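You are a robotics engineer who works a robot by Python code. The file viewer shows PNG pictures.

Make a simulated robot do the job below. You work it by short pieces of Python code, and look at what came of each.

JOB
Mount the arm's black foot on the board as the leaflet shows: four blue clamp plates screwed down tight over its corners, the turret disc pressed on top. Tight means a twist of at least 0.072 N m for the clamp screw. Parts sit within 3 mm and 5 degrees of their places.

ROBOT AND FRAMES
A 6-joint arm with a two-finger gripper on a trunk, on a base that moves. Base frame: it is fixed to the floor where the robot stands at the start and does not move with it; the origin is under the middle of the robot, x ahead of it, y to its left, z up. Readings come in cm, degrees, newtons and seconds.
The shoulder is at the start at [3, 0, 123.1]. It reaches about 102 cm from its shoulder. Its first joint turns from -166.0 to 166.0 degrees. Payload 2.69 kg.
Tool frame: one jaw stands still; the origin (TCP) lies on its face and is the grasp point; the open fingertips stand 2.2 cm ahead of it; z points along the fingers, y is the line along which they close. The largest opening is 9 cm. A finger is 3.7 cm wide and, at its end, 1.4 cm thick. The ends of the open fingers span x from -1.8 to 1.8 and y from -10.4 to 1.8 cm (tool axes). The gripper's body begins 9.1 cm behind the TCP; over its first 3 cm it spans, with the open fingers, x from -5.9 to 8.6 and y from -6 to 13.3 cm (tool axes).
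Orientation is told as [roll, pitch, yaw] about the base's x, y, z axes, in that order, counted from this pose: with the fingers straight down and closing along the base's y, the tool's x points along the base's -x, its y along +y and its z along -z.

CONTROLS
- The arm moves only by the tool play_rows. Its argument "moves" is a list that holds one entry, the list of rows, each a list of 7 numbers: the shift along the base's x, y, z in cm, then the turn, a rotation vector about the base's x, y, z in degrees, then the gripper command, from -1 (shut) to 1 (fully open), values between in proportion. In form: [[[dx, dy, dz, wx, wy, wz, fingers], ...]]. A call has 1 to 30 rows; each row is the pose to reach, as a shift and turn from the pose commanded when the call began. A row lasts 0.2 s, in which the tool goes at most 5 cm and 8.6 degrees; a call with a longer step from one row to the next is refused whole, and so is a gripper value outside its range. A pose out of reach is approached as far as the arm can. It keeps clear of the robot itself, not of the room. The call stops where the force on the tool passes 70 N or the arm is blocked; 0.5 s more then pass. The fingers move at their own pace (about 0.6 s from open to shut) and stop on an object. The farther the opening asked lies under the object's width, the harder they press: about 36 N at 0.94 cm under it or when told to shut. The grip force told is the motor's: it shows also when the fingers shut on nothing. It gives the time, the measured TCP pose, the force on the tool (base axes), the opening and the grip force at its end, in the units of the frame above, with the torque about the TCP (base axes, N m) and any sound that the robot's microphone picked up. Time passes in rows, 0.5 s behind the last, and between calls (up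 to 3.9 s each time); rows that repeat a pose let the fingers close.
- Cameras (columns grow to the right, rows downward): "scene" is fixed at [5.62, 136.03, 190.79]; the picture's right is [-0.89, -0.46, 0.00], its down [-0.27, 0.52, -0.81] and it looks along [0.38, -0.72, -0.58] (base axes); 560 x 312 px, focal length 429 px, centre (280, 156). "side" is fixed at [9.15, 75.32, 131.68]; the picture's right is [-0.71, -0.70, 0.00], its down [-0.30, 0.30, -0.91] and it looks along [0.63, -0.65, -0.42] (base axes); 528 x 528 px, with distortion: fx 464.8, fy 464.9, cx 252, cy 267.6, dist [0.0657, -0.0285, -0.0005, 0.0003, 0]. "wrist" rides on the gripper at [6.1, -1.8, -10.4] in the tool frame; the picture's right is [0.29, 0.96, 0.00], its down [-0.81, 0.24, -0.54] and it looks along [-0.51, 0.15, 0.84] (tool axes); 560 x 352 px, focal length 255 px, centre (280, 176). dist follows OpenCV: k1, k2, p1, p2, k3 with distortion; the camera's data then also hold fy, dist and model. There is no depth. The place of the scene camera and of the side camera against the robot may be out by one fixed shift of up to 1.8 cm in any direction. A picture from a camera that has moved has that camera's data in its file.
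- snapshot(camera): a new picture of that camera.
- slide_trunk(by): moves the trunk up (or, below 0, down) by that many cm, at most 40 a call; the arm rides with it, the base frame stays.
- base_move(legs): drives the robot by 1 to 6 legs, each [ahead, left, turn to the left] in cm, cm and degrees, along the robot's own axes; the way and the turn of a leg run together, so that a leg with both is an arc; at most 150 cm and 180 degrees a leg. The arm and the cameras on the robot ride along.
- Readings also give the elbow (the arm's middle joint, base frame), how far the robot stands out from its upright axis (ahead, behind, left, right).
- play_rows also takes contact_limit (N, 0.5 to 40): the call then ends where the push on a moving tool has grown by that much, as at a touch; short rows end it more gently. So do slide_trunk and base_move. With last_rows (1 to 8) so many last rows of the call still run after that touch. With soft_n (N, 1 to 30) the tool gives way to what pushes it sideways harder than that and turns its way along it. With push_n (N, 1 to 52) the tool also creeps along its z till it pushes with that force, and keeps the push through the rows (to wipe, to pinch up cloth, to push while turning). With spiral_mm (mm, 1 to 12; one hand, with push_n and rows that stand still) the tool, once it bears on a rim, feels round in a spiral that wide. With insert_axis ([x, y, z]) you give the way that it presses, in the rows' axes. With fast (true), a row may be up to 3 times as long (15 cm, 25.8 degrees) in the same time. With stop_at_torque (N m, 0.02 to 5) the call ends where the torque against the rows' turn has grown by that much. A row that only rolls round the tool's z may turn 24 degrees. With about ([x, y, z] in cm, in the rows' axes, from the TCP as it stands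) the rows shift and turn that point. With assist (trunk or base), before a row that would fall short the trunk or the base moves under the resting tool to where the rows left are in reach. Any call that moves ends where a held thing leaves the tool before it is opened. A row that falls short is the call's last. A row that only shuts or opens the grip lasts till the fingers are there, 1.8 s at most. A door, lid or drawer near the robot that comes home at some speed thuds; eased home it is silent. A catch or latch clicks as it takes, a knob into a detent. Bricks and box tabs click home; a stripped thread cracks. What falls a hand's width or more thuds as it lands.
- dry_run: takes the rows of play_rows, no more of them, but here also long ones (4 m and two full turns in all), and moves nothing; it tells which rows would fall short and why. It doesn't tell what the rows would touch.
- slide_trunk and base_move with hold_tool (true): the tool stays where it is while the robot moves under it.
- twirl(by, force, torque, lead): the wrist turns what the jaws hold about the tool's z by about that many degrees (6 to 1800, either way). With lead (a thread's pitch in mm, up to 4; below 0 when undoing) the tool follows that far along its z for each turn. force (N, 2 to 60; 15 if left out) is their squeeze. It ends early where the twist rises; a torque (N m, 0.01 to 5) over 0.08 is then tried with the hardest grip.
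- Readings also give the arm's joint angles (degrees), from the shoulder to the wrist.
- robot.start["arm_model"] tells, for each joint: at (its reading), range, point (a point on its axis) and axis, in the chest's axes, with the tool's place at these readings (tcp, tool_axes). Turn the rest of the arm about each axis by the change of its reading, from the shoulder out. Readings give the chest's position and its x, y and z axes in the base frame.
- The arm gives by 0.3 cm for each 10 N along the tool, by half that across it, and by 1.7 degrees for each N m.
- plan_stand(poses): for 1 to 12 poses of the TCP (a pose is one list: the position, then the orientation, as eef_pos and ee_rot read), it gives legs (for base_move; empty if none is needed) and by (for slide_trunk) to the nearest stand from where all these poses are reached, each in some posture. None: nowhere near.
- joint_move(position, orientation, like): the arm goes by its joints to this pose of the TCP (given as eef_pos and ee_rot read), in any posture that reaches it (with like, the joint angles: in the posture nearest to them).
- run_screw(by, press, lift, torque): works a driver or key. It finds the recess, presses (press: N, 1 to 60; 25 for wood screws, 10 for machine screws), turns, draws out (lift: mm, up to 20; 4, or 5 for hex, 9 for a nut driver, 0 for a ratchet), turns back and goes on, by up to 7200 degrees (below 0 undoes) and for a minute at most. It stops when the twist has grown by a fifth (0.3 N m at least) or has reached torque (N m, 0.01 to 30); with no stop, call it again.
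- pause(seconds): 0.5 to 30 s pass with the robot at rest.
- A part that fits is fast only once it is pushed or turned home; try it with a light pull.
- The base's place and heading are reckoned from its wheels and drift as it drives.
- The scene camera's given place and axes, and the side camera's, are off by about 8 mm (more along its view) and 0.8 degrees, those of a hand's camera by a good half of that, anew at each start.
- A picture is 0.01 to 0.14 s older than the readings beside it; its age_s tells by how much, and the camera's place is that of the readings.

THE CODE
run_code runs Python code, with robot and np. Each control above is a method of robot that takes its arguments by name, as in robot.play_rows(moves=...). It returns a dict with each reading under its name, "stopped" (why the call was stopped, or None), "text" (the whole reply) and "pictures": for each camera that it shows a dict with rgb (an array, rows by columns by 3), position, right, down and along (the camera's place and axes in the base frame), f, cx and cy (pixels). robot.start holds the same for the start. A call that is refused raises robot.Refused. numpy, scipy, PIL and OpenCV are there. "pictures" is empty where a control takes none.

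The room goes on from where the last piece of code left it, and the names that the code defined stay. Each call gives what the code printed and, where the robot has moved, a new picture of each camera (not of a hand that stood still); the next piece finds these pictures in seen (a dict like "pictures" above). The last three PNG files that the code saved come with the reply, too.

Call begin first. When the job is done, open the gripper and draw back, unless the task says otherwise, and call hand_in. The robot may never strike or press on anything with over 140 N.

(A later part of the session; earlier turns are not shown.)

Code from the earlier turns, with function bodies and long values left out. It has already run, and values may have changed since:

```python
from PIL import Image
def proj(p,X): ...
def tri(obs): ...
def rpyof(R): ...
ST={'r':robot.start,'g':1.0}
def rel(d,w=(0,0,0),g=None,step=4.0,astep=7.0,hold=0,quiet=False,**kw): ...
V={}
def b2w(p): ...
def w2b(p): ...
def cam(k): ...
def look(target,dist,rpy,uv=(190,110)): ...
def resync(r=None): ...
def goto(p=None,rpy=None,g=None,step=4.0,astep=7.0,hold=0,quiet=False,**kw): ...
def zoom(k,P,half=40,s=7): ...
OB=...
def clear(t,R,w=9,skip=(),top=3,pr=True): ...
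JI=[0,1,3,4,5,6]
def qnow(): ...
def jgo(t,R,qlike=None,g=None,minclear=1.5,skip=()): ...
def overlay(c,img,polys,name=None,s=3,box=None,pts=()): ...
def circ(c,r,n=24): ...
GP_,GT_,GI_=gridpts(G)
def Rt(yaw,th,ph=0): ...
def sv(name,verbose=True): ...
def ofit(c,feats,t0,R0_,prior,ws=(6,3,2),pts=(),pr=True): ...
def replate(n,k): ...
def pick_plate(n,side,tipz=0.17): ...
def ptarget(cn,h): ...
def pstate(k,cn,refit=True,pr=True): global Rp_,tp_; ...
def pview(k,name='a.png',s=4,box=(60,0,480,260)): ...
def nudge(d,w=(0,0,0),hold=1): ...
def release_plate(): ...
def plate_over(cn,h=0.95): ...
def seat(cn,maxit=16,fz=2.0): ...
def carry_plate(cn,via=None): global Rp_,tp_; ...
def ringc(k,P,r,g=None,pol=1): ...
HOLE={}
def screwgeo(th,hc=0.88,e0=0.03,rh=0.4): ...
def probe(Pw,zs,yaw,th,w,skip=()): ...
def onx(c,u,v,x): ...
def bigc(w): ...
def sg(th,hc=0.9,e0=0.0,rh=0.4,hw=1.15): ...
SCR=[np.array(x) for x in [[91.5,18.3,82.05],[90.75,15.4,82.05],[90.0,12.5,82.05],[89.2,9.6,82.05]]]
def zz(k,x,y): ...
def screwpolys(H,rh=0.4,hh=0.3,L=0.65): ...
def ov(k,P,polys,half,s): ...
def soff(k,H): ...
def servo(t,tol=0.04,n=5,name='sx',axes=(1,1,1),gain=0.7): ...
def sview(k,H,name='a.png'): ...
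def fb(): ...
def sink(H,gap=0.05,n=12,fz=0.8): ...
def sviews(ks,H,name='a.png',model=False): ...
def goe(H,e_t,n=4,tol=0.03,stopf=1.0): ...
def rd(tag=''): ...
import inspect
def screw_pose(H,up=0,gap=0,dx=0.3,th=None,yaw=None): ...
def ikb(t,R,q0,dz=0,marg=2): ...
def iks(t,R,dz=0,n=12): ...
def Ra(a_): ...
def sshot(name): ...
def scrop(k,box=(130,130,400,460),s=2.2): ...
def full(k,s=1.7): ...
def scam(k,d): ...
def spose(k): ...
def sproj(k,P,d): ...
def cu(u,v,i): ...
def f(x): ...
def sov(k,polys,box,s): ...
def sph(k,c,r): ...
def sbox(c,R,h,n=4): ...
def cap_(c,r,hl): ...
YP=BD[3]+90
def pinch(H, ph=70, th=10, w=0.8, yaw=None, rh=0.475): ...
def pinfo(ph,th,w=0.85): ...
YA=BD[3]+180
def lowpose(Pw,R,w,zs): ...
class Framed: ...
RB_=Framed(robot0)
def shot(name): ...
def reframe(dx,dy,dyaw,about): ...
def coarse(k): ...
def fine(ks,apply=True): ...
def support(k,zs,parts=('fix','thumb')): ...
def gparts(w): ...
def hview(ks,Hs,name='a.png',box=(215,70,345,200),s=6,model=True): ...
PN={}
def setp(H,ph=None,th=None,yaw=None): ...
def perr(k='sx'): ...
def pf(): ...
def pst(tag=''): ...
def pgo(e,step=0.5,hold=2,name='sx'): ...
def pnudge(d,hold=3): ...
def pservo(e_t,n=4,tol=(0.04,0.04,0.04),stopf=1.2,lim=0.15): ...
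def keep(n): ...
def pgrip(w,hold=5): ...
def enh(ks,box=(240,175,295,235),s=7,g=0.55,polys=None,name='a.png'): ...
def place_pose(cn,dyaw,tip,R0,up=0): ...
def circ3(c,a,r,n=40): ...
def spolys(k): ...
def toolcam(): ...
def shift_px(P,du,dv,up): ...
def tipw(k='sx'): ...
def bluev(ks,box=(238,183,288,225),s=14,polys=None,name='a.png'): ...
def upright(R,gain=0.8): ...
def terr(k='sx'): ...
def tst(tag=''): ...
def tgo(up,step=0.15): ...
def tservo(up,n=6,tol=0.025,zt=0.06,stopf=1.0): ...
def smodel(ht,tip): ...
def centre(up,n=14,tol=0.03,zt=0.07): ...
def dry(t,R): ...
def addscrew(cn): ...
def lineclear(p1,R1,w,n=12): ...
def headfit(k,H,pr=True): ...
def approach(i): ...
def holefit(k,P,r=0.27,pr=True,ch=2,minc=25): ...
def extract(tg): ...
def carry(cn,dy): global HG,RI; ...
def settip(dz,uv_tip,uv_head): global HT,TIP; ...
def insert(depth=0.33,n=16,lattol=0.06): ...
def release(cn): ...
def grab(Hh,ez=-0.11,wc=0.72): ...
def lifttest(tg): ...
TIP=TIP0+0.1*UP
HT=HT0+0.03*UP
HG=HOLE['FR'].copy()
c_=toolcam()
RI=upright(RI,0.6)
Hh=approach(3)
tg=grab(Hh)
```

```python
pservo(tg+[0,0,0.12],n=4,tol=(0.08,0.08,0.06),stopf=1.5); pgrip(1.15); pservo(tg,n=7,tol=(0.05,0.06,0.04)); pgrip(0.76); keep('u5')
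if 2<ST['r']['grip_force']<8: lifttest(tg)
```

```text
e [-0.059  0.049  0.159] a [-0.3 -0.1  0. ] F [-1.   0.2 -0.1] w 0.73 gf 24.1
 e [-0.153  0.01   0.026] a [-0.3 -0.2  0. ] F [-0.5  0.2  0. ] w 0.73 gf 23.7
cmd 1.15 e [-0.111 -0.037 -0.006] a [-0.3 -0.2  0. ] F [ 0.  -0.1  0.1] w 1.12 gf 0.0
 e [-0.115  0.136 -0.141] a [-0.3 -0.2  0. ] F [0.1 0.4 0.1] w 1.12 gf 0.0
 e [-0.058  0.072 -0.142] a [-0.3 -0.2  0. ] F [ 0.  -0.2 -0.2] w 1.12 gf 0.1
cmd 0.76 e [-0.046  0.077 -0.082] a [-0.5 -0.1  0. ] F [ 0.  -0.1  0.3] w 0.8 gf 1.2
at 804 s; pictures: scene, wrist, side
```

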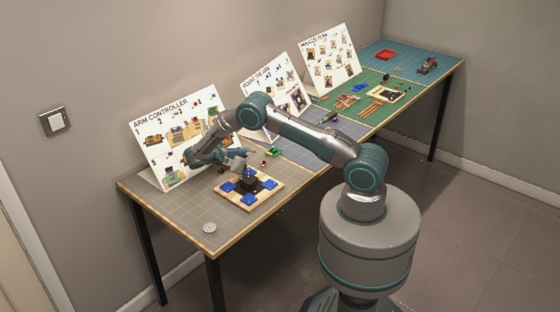

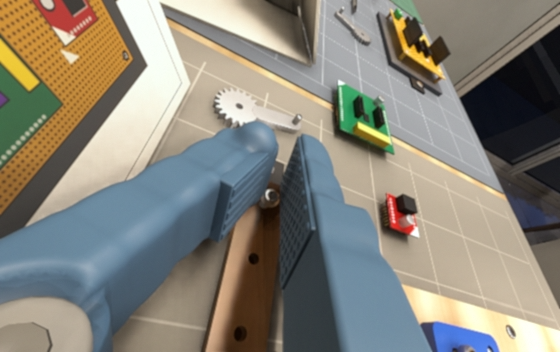

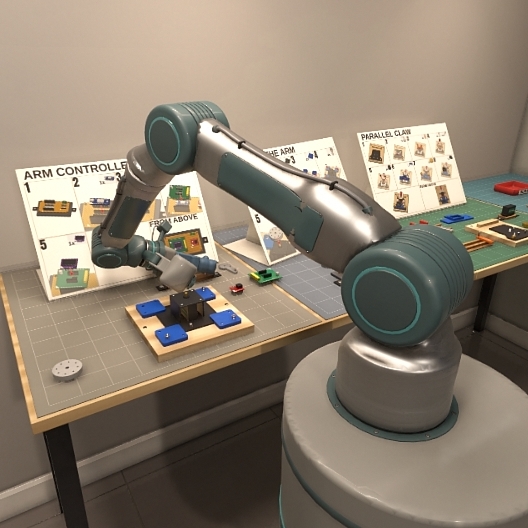

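```python
for wc in (0.73,0.74,0.72,0.75,0.73):
    pgrip(1.15); pservo(tg,n=4,tol=(0.06,0.07,0.05)); pgrip(wc); keep('u5')
    if 2.6<ST['r']['grip_force']<8: lifttest(tg); break
```

```text
cmd 1.15 e [-0.057  0.108 -0.116] a [-0.5 -0.1  0. ] F [0.  0.1 0.3] w 1.12 gf 0.1
cmd 0.73 e [-0.017  0.064 -0.128] a [-0.5 -0.2  0. ] F [-0.   0.2  0.5] w 0.81 gf 5.4
 e [-0.003  0.06   0.027] a [-0.5 -0.2  0. ] F [-0.1  0.   0.1] w 0.81 gf 5.4
 e [-0.01   0.011  0.239] a [-0.5 -0.2  0. ] F [-0.1  0.6 -0. ] w 0.81 gf 4.9
 e [-0.01   0.009  0.236] a [-0.5 -0.1  0. ] F [ 0.   0.4 -0. ] w 0.81 gf 5.3
at 812 s; pictures: scene, wrist, side, a.png
```

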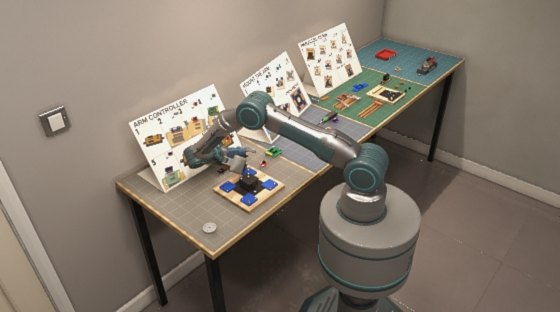

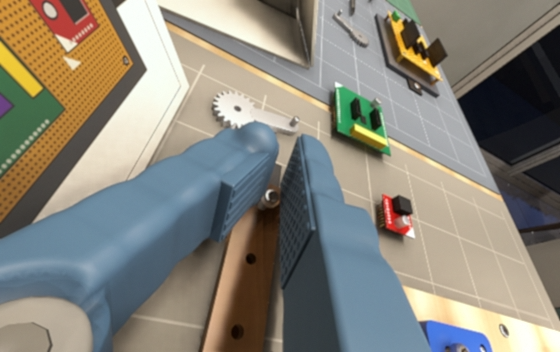

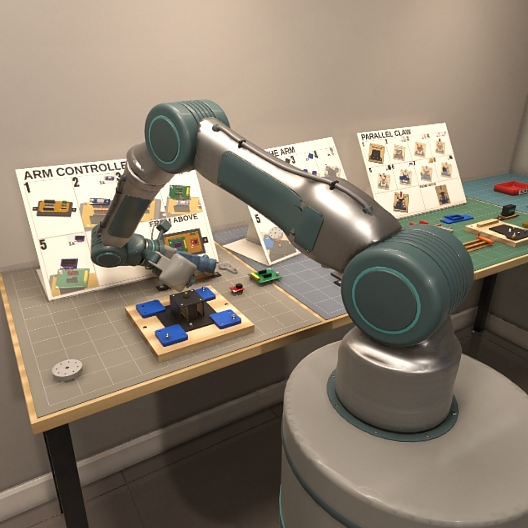

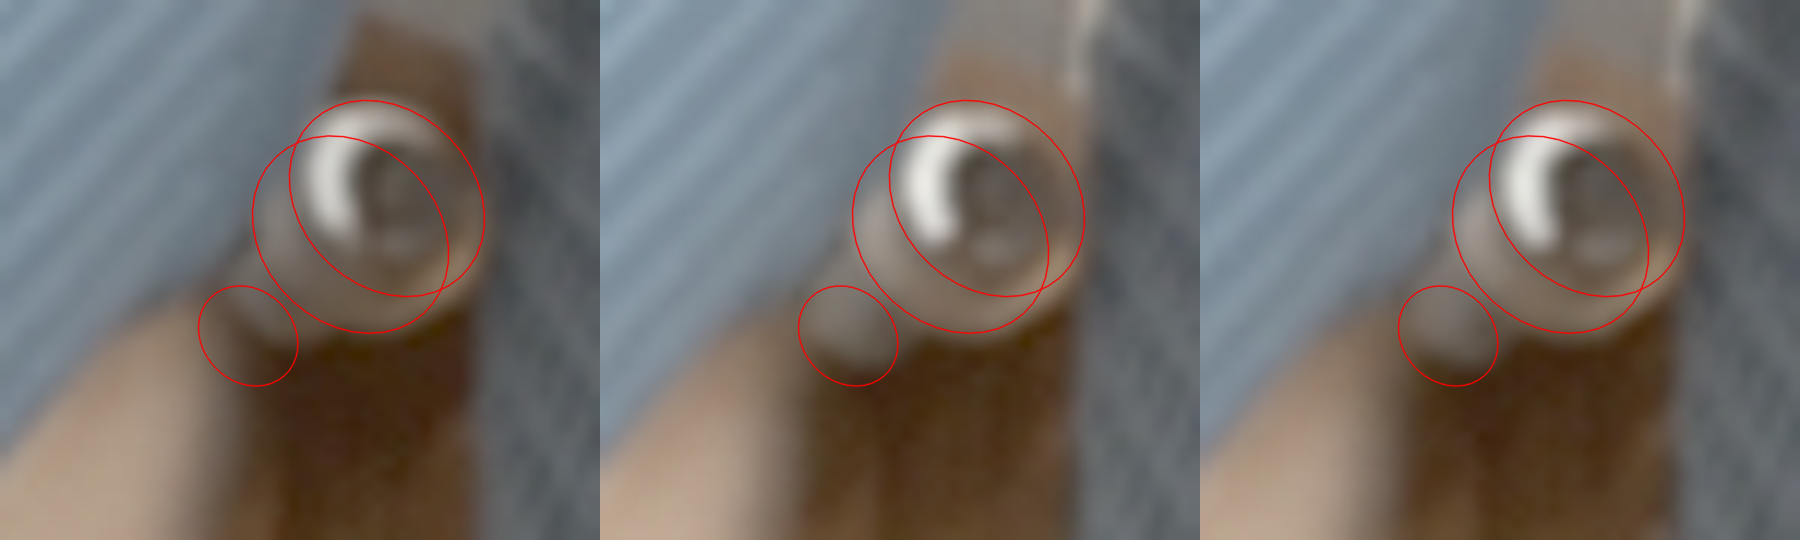

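```python
ks=extract(np.array([-0.04,0.04,0])); enh(ks[:4],box=(240,180,290,225),s=9,name='b.png')
carry('FL',12); HG=HOLE['FL'].copy(); tgo(0.55,0.2); keep('w2'); print(qnow())
enh(['w1','w2'],box=(238,180,290,228),s=16,polys=lambda k:spolys(k)+[circ(HG,0.27)]); enh(['w1','w2'],box=(238,180,290,228),s=16,name='c.png')
```

```text
e [-0.046  0.043  0.435] a [-0.5 -0.1  0. ] F [ 0.2 -0.   0.3] w 0.81 gf 5.2
 e [-0.101  0.097  0.68 ] a [-0.5 -0.2  0. ] F [0.1 0.5 0.1] w 0.81 gf 4.6
 e [-0.127  0.137  0.863] a [-0.5 -0.2  0. ] F [-0.3 -0.1 -0.2] w 0.81 gf 5.5
 e [-0.078  0.09   1.029] a [-0.5 -0.2  0. ] F [-0.3  0.1  0.1] w 0.81 gf 4.8
path clear 5.69
down clear 1.1
 tip-hole [-0.121  0.03   1.367] F [-0.1 -0.  -0. ] w 0.81 gf 4.8
hole w1 offset [-0.037 -0.007] uf [0.034 0.016] r 0.246 n 48 mad 0.45
 tip-hole [ 0.115 -0.025  0.585] F [ 0.1  0.1 -0. ] w 0.81 gf 5.1
[-26.   58.6   0.   84.3 -51.   90.4 -41.6]
at 826 s; pictures: scene, wrist, side, b.png, a.png, c.png
```

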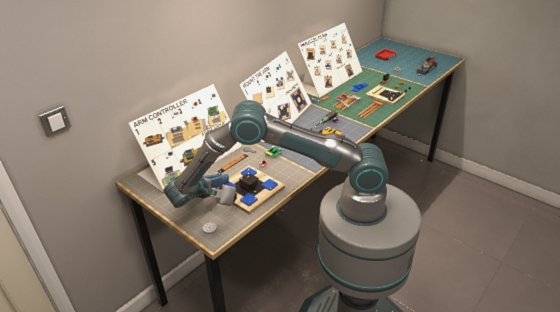

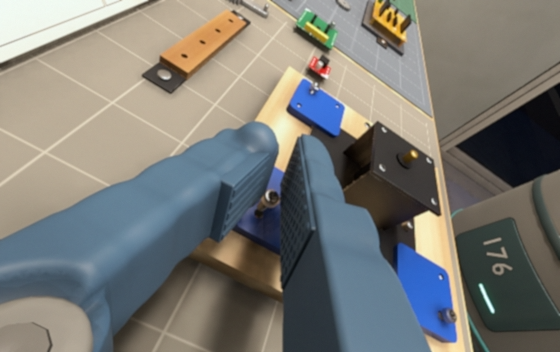

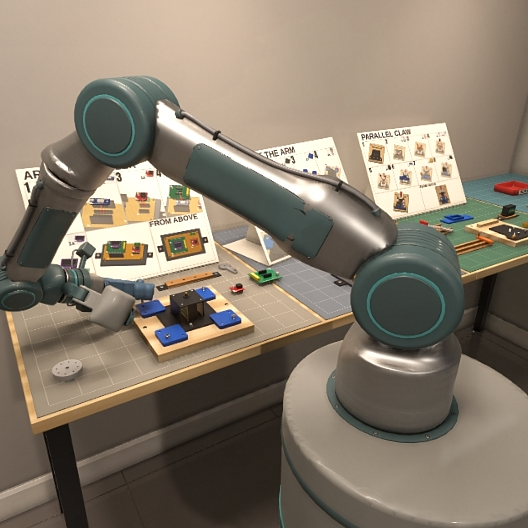

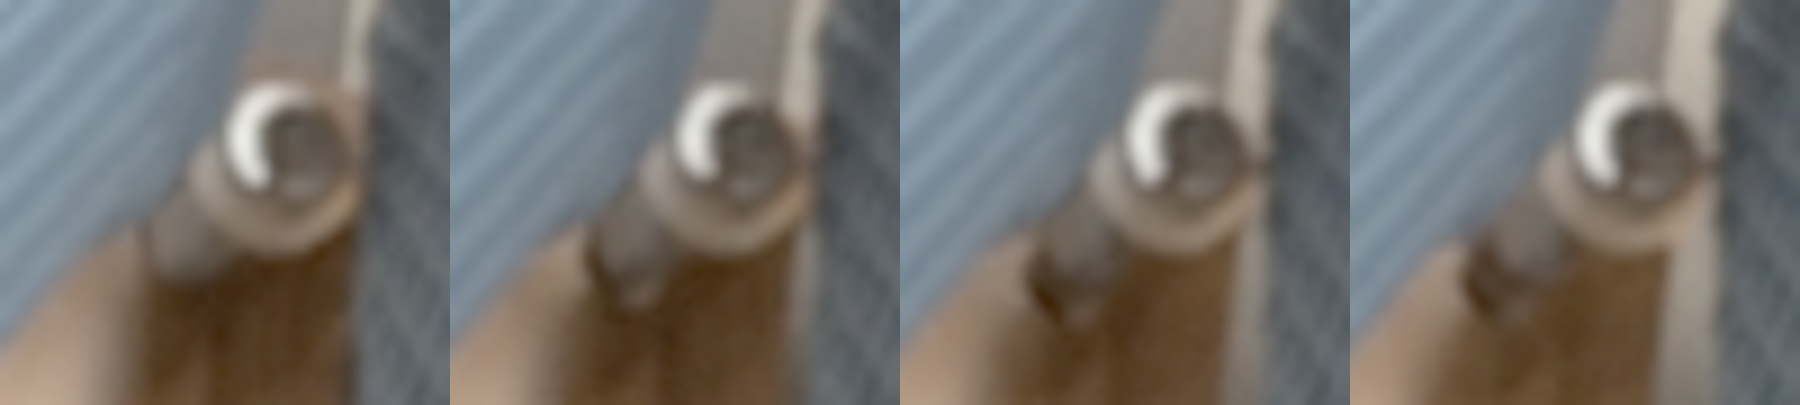

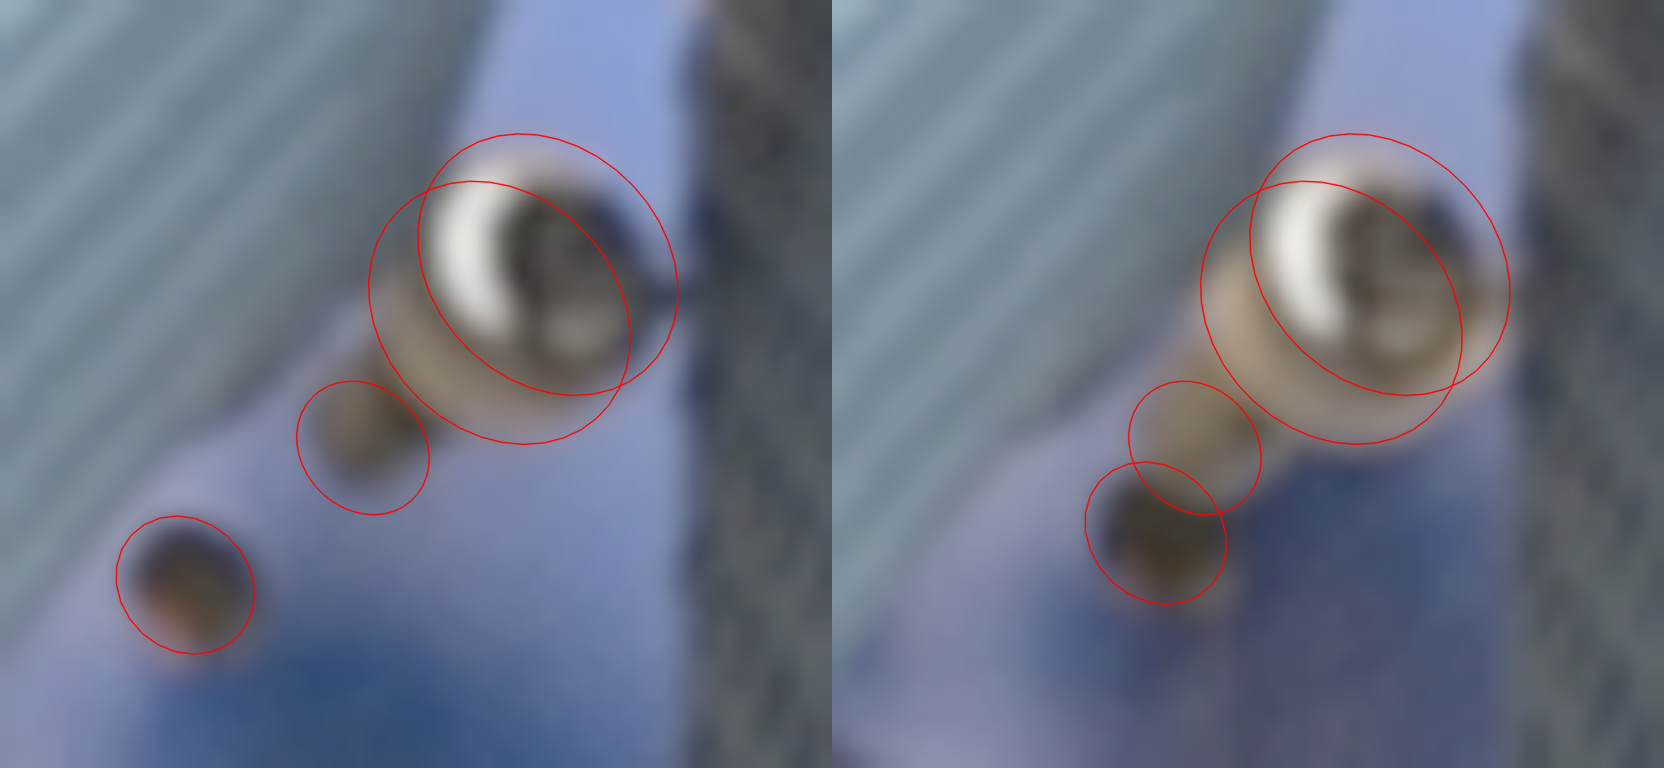

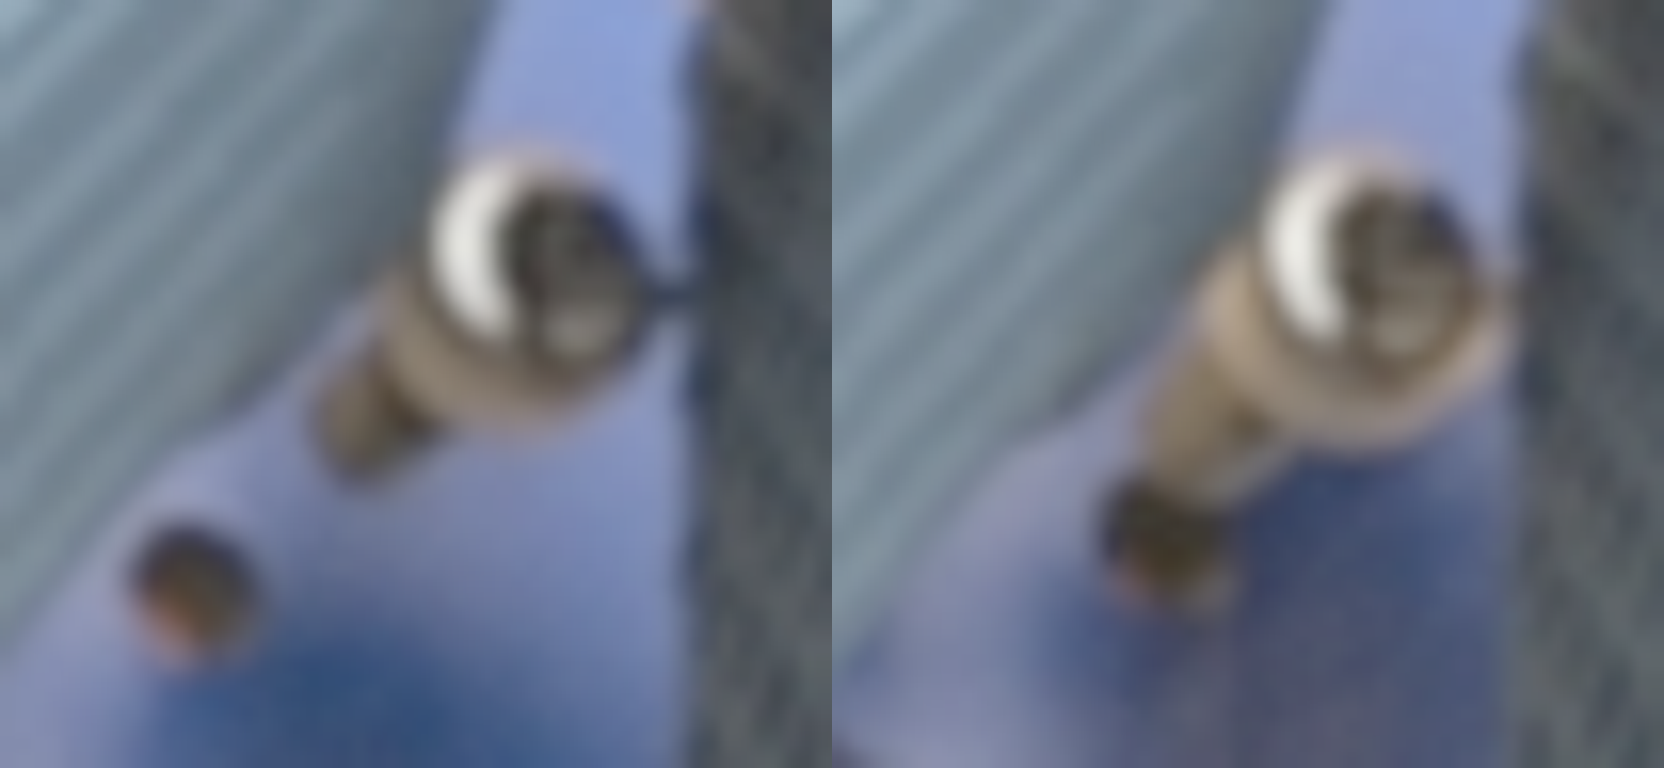

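```python
c_=toolcam(); settip(0.19,proj(c_,TIP)[0]+[0.6,-0.5],proj(c_,HT)[0]+[0.0,0.3])
HG=HOLE['FL']+[-0.035,0.01,0]; RI=upright(RI,0.6); tgo(0.5,0.15); centre(0.28,n=6,tol=0.05); keep('w3')
print(insert(0.38)); keep('x4')
enh(['w3','x4'],box=(238,180,290,228),s=16,polys=lambda k:spolys(k)+[circ(HG,0.27)]); enh(['w3','x4'],box=(238,180,290,228),s=16,name='c.png')
```

```text
axis [-0.027 -0.088  1.593]
 tip-hole [-0.034 -0.003  0.553] F [ 0.1 -0.2 -0.8] w 0.81 gf 5.5
 tip-hole [ 0.022 -0.054  0.434] F [ 0.4 -0.2 -0.1] w 0.81 gf 5.0
 tip-hole [ 0.017 -0.052  0.433] F [-0.2 -0.2  0.4] w 0.81 gf 5.3
 tip-hole [-0.112  0.041  0.305] F [ 0.2 -0.   0.7] w 0.81 gf 5.5
 tip-hole [-0.047 -0.01   0.375] F [ 0.1 -0.4 -0. ] w 0.81 gf 4.8
 tip-hole [-0.02   0.084  0.321] F [0.4 0.1 0.2] w 0.81 gf 5.2
 tip-hole [-0.052 -0.005  0.289] F [0.2 0.1 0.2] w 0.81 gf 5.1
 tip-hole [ 0.007 -0.049  0.164] F [-0.1  0.2  0. ] w 0.81 gf 5.0
 tip-hole [ 0.012 -0.     0.136] F [-0.2 -0.1 -0.3] w 0.81 gf 5.4
 tip-hole [-0.074 -0.001  0.008] F [-0.   0.4 -0.1] w 0.81 gf 4.9
 tip-hole [-0.012 -0.049 -0.023] F [-0.  -0.1  0.3] w 0.81 gf 4.6
 tip-hole [-0.014 -0.047 -0.022] F [ 0.1 -0.1  0.3] w 0.81 gf 5.4
 tip-hole [-0.001 -0.005 -0.154] F [0.5 0.2 0. ] w 0.81 gf 5.2
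 tip-hole [ 0.051 -0.051 -0.283] F [ 0.4 -0.4  0.1] w 0.81 gf 4.9
 tip-hole [ 0.057 -0.004 -0.41 ] F [-0.   0.1  0.1] w 0.81 gf 4.9
True
at 838 s; pictures: scene, wrist, side, a.png, c.png
```

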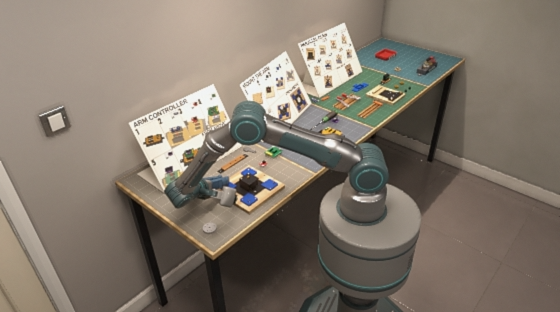

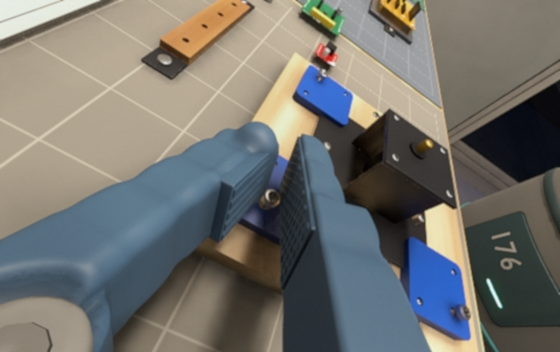

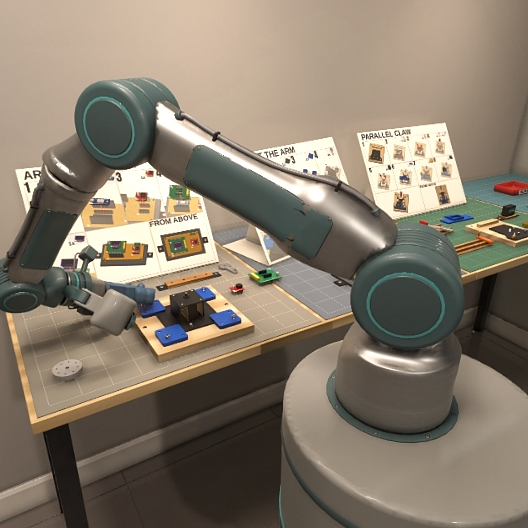

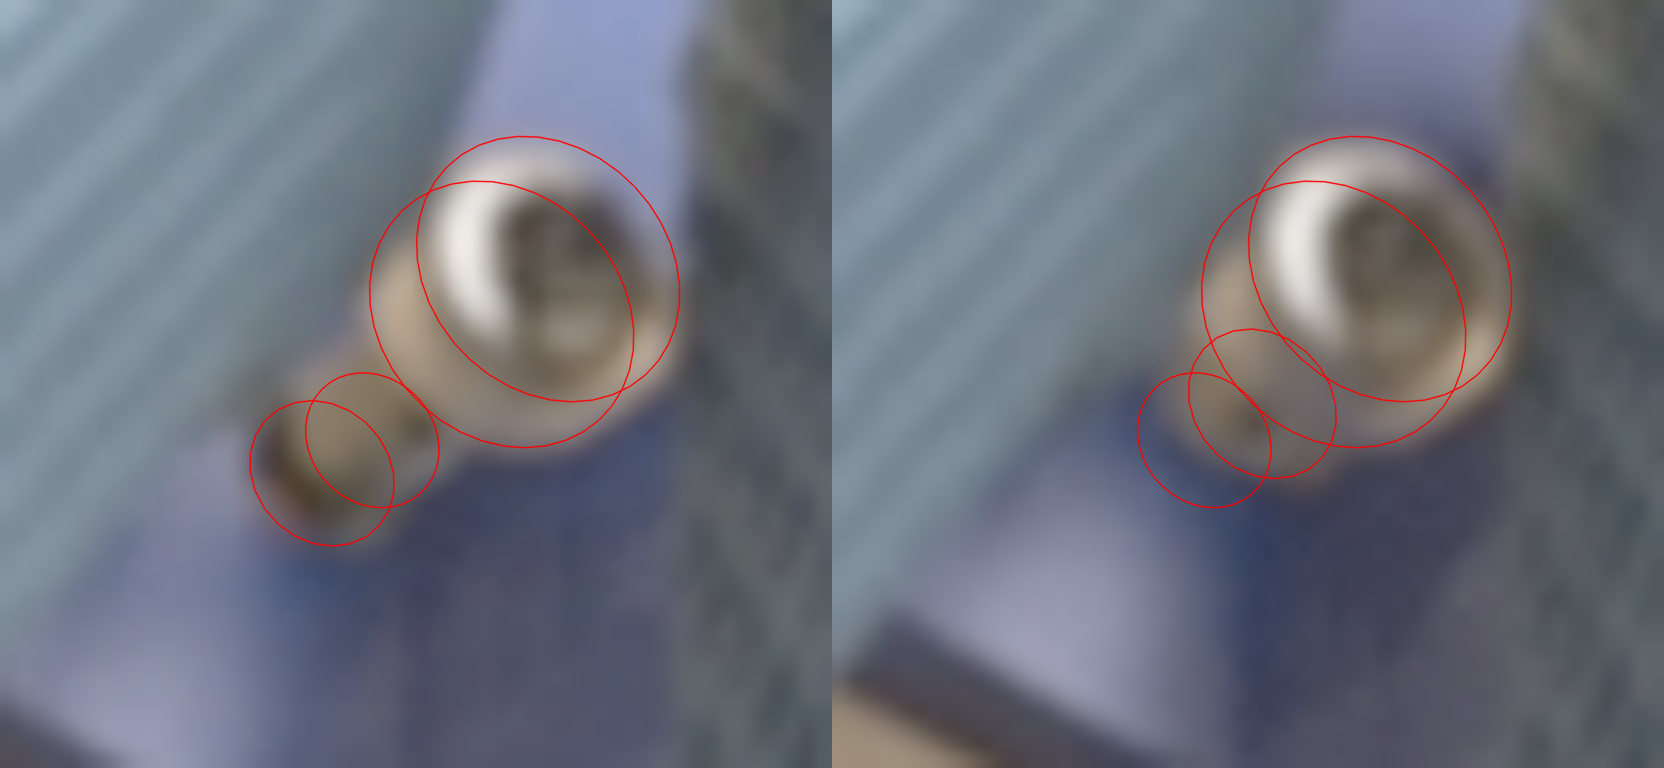

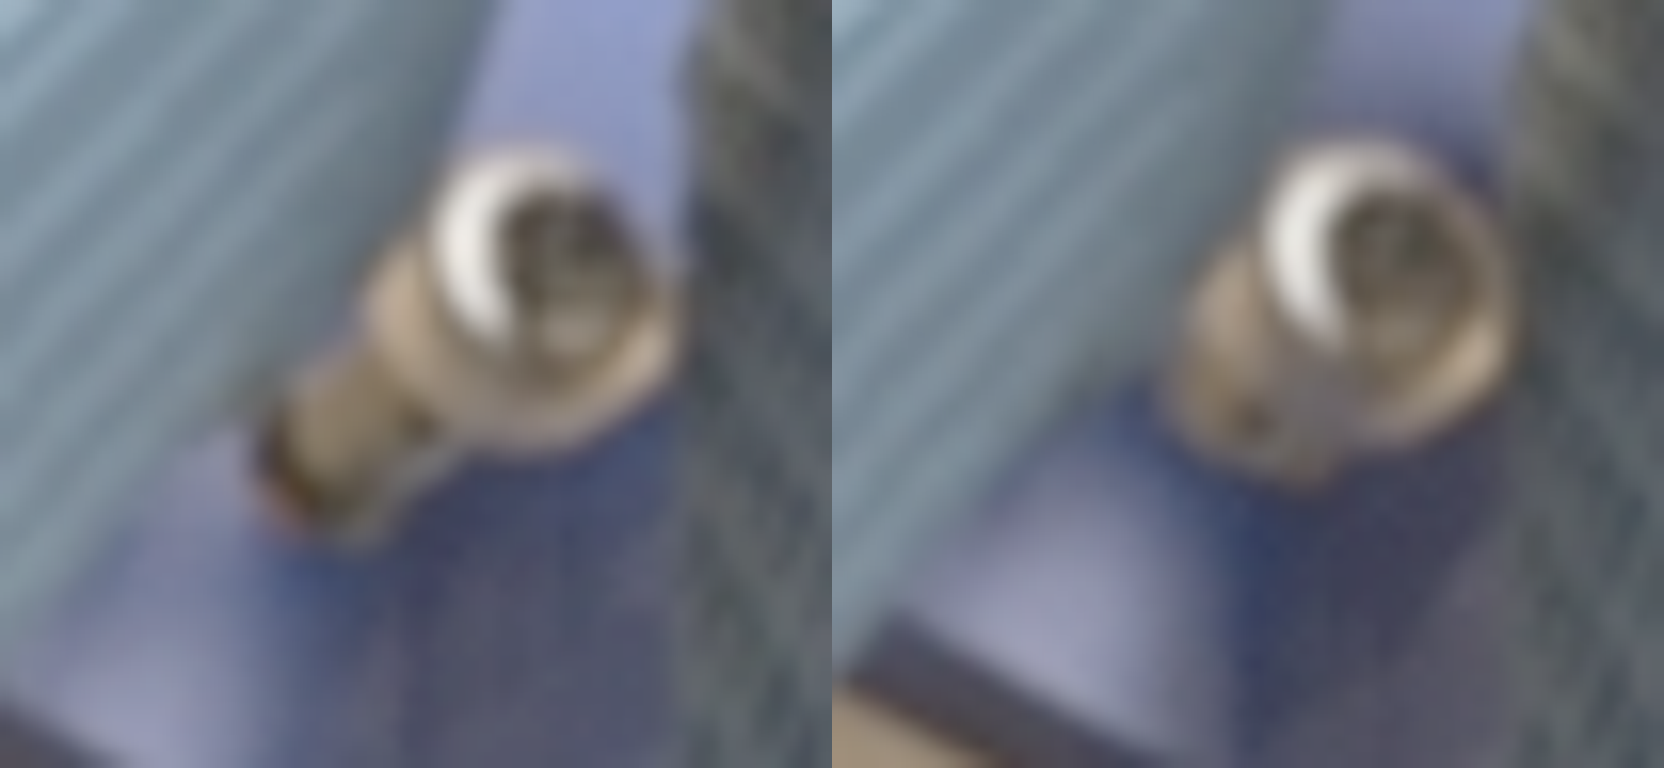

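```python
release('FL')
rel([0,0,9],step=1.5,quiet=True)
r=RB_.slide_trunk(by=8); resync(r)
ks=[]
for i,(yaw,ph,ctr) in enumerate(((YP,20,[2,0,0]),(YP-60,10,[2,0,0]),(YP+40,35,[1,0,0]))):
    Rv=Rt(yaw,0,ph); tv=look(b2w(ctr),24,rpyof(Rv),uv=(215,120)); jgo(tv,Rv,None,g=1,minclear=2.5); goto(tv,Rv,hold=2,quiet=True); sv('sur%d'%i); ks.append('sur%d'%i)
Image.fromarray(np.vstack([np.hstack([zoom(k,HOLE[cn]+[0,0,0.5],14,12) for cn in('NL','NR','FR','FL')]) for k in ks])).save('a.png')
```

```text
open tip-hole [ 0.031  0.012 -0.364] F [-0.2  0.1  0. ] w 1.19 gf 0.1
 tip-hole [-0.071  0.056  1.203] F [ 0.  -0.6  0.2] w 1.19 gf 0.1
q [-25.7  48.    0.   86.8 -50.1  94.1 -48.2] -> [-13.378  27.836   0.    121.463 -25.76   43.261 -40.822] err 0.0 n 9 clear 5.37
bfit sur0 [-0.063  0.027 -0.026  0.083  0.243 -0.017] n 85 80 mad 0.18 true-cmd [ 0.083 -0.012  0.267] [0.029 0.087 0.008]
q [-13.6  27.9   0.  121.2 -25.8  43.5 -40.5] -> [ -7.407  30.268   0.    114.477  -1.817  44.821  -6.128] err 0.0 n 10 clear 5.47
bfit sur1 [-0.011 -0.073 -0.005  0.04   0.173  0.032] n 78 88 mad 0.14 true-cmd [-0.055 -0.193 -0.058] [-0.253  0.047 -0.073]
q [ -7.4  30.3   0.  114.6  -2.2  44.9  -5.8] -> [-23.732  26.145   0.    137.067 -68.919  37.997 -27.606] err 0.0 n 17 clear 4.48
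bfit sur2 [-0.033  0.086  0.045 -0.061  0.104  0.02 ] n 89 84 mad 0.1 true-cmd [-0.136  0.06  -0.052] [ 0.119  0.236 -0.072]
at 856 s; pictures: scene, wrist, side, b.png, a.png
```

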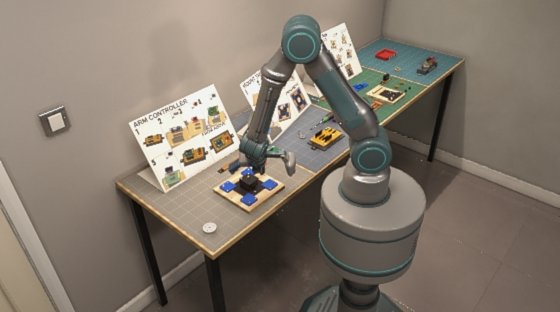

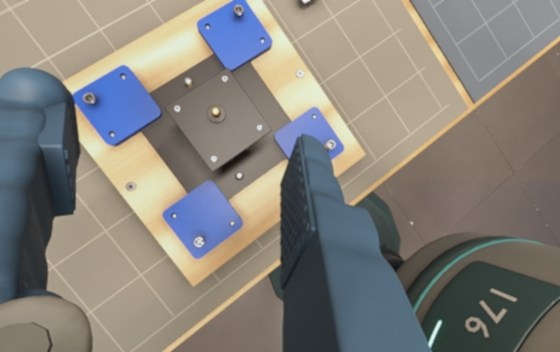

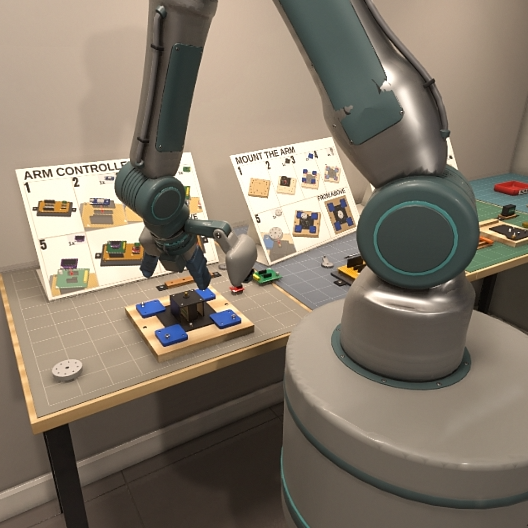

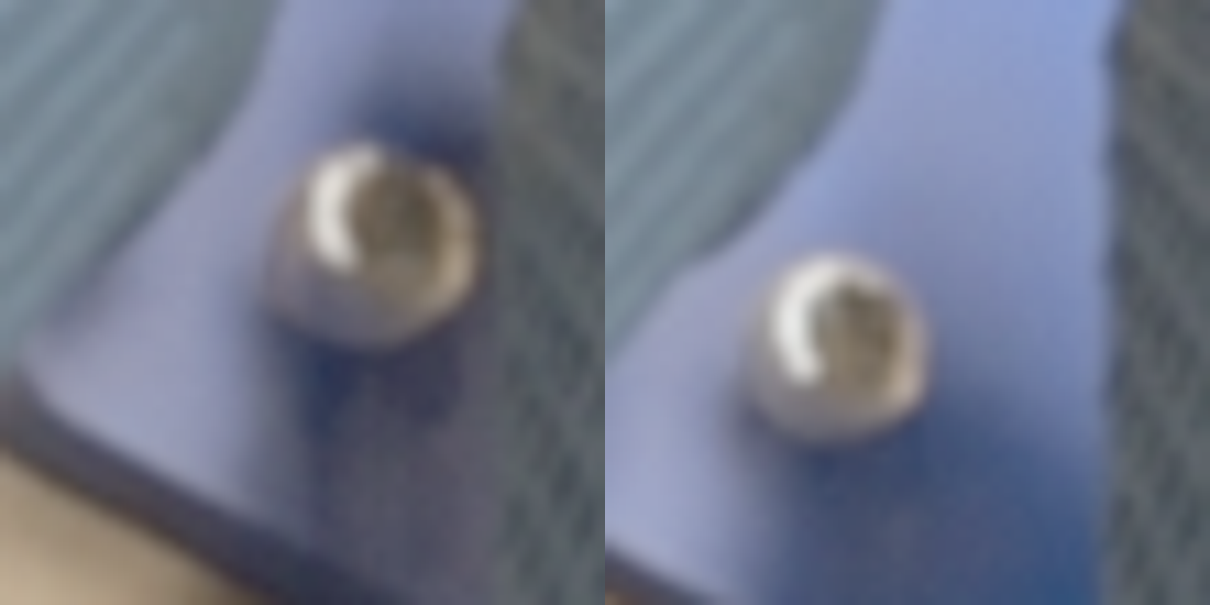

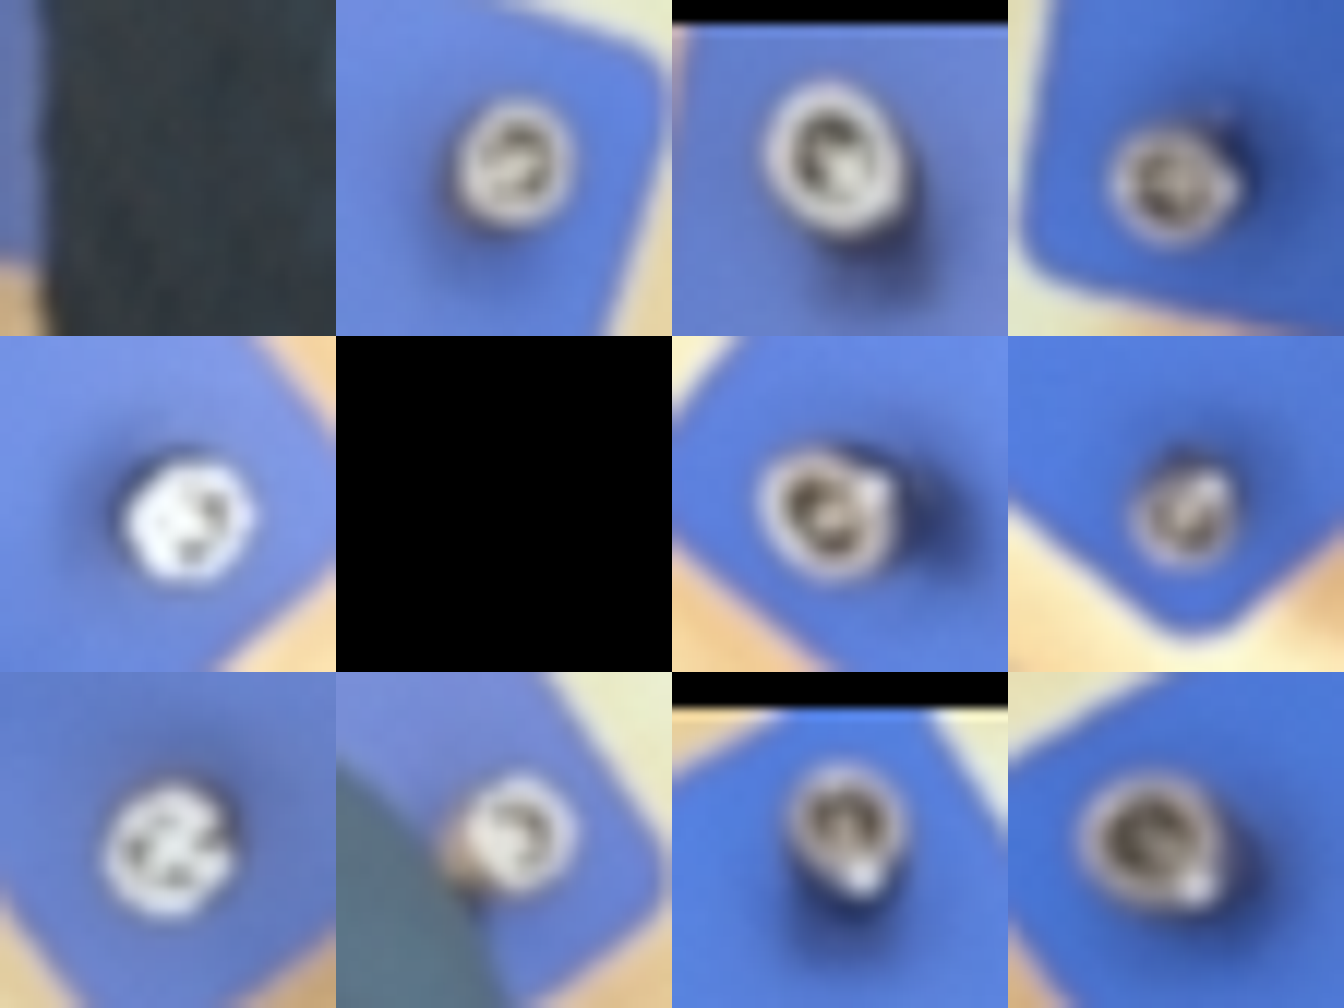

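```python
def zpx(k,P,u,v,half=14,s=12):
    p=proj(cam(k),P)[0]; return (cam(k),int(p[0])-half+u/s,int(p[1])-half+v/s)
cl_={'NL':[('sur1',192,184),('sur2',165,180)],'NR':[('sur0',181,162),('sur2',185,161)],'FR':[('sur0',161,157),('sur1',150,177),('sur2',174,149)],'FL':[('sur0',163,185),('sur1',175,186),('sur2',145,168)]}
ex_={'NR':(258.0,206.6),'FR':(257.5,211.5),'FL':(256.6,210.3)}
HEAD={}
for cn,l in cl_.items():
    o=[zpx(k,HOLE[cn]+[0,0,0.5],u,v) for k,u,v in l]+([(cam('done'+cn),*ex_[cn])] if cn in ex_ else [])
    X,res=tri(o); HEAD[cn]=X; print(cn,w2b(X).round(3),'over hole',(X-HOLE[cn]).round(3),res.round(3))
ims=[np.array(Image.fromarray(V[k]['rgb']).resize((896,563),Image.BICUBIC)) for k in('drv0','p4a','p4c','P4f')]
Image.fromarray(np.vstack([np.hstack(ims[:2]),np.hstack(ims[2:])])).save('a.png')
for k in('drv0','p4a','p4c','P4f'): print(k,V[k]['tcp'],rpyof(V[k]['R']))
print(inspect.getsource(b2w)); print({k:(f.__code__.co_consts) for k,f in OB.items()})
```

```text
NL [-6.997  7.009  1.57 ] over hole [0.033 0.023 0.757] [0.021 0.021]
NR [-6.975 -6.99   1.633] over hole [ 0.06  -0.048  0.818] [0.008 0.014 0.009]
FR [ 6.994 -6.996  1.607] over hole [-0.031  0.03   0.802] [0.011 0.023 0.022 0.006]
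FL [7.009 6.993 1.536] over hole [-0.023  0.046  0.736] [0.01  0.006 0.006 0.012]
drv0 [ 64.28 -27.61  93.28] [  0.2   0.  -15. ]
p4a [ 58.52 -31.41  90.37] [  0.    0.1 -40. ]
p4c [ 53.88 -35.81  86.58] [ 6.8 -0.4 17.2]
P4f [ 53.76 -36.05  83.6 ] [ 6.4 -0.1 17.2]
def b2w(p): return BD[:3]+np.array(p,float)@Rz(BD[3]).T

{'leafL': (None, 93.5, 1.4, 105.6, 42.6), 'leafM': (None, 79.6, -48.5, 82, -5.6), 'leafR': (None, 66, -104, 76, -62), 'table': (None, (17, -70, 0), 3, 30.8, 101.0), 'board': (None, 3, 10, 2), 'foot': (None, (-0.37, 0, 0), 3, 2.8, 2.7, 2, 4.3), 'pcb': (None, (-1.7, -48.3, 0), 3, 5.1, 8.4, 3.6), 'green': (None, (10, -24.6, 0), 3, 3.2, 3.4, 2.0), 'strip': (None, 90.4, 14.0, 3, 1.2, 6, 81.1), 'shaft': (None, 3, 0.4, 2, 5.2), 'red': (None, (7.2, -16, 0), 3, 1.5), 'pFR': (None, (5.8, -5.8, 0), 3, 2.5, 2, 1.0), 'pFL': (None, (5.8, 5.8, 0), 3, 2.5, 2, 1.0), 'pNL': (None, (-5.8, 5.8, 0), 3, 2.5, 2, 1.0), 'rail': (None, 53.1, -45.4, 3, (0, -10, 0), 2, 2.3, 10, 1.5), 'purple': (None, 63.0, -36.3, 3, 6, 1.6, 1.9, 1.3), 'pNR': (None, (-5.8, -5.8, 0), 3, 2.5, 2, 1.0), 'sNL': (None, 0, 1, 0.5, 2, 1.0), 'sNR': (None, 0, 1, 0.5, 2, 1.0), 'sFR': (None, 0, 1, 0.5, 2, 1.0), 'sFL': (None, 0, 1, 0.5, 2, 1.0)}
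at 856 s; pictures: a.png
```

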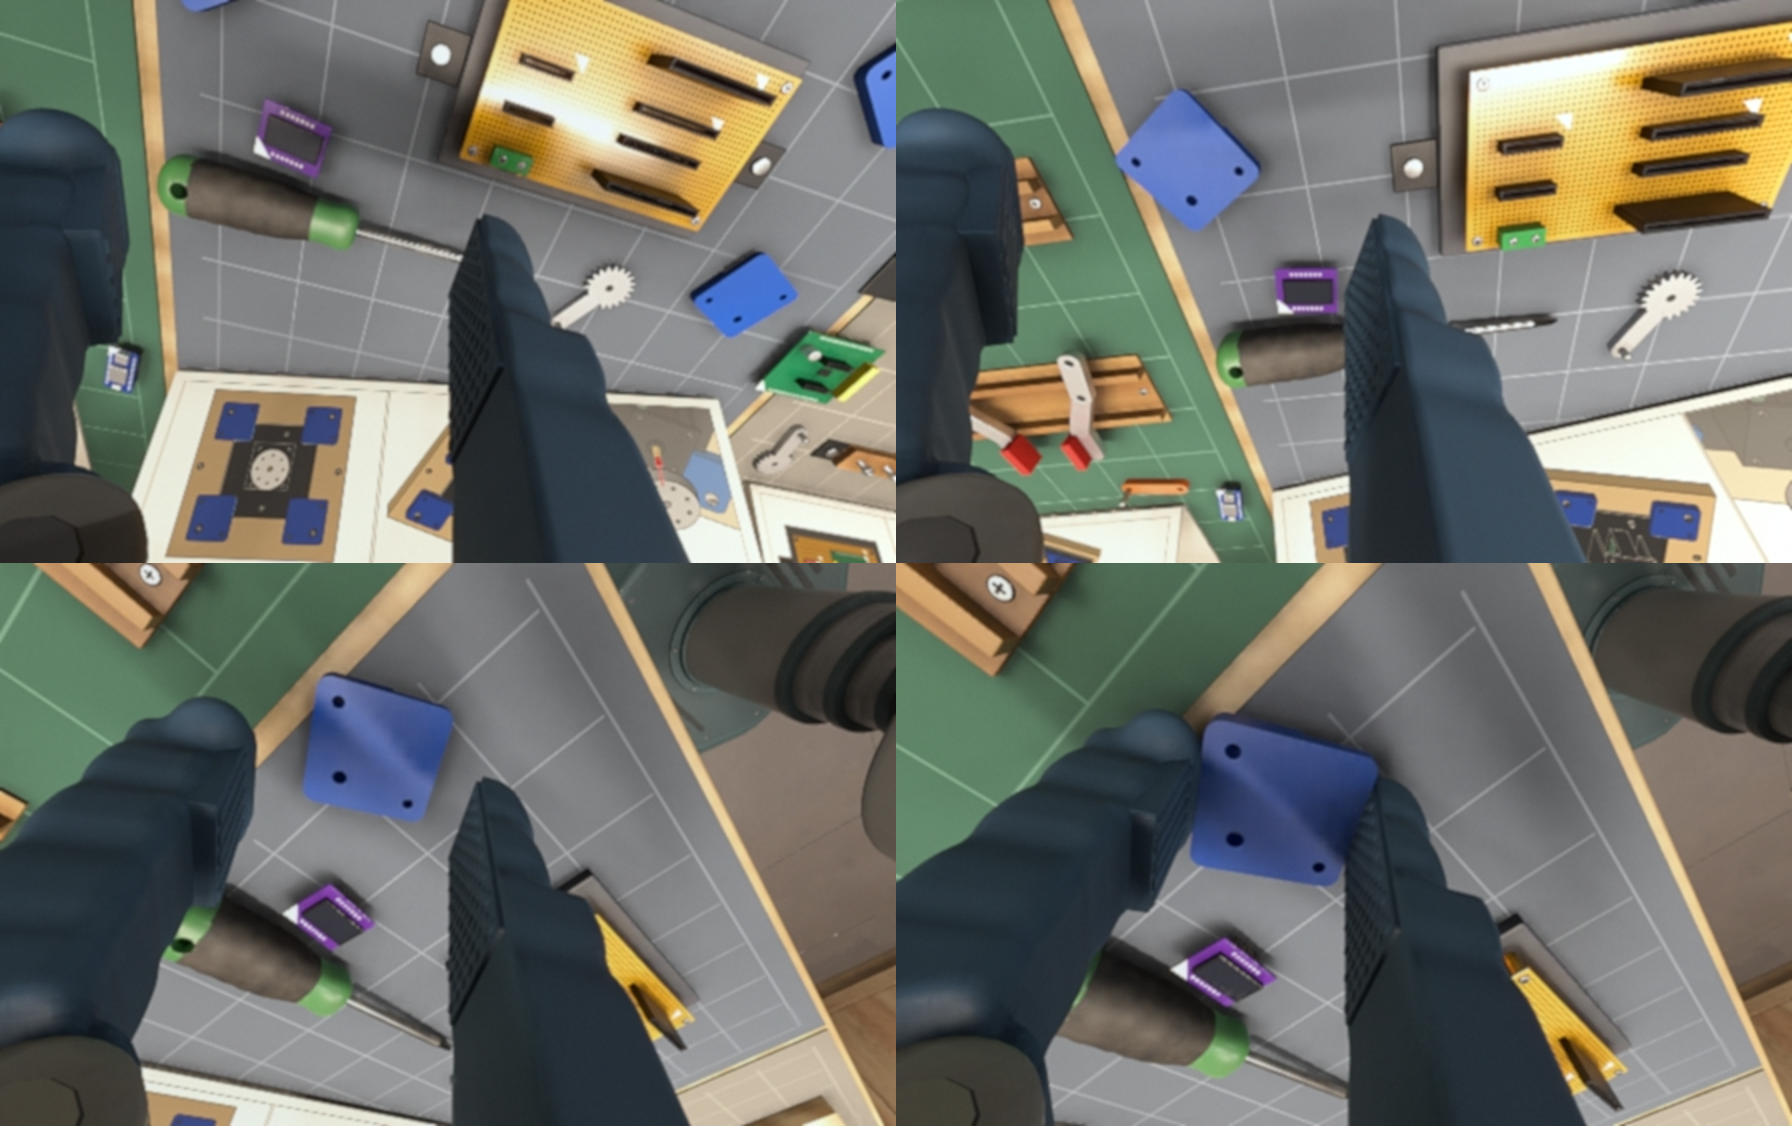

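```python
def ikat(t,R,base,cz,q0=None,n=8):
    d_=np.array([*base,cz])-np.array(ST['r']['chest position']); 
    return [q[JI].round(0).tolist() for q in iks(np.array(t)-d_,R,0,n)]
DP=np.array([66.5,-42,82.6]); SITE=b2w([-8.5,-32.5,0.2]); print(SITE)
for base in ((0,-10),(-3,-6),(3,-16)):
    for cz in (108,118):
        print(base,cz,'pick',ikat(DP,Rt(YP,0,0),base,cz)[:2],'\n    horiz',ikat(SITE,Rt(YA,0,87),base,cz)[:2])
print(GP_.shape,w2b(GP_).min(0),w2b(GP_).max(0))
```

```text
[58.935 -2.954 82.153]
(0, -10) 108 pick [[27.0, 62.0, 60.0, 0.0, 57.0, -102.0]] 
    horiz [[-22.0, 66.0, 124.0, -143.0, 95.0, 6.0]]
(0, -10) 118 pick [[27.0, 72.0, 57.0, 0.0, 51.0, -102.0]] 
    horiz [[-22.0, 81.0, 113.0, -143.0, 98.0, 8.0]]
(-3, -6) 108 pick [[28.0, 72.0, 40.0, 0.0, 68.0, -103.0]] 
    horiz [[-14.0, 66.0, 122.0, -151.0, 94.0, 4.0]]
(-3, -6) 118 pick [[28.0, 82.0, 35.0, 0.0, 63.0, -103.0]] 
    horiz [[-14.0, 80.0, 111.0, -151.0, 97.0, 5.0]]
(3, -16) 108 pick [[23.0, 55.0, 76.0, 0.0, 49.0, -98.0]] 
    horiz [[-32.0, 66.0, 124.0, -133.0, 94.0, 8.0]]
(3, -16) 118 pick [[23.0, 65.0, 74.0, 0.0, 42.0, -98.0]] 
    horiz [[-32.0, 81.0, 113.0, -132.0, 96.0, 10.0], [-32.0, 81.0, 113.0, 48.0, -96.0, -170.0]]
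(703, 3) [-11.622 -62.534  -1.778] [23.378 28.496 -1.778]
at 856 s; pictures: none, as the robot has not moved
```

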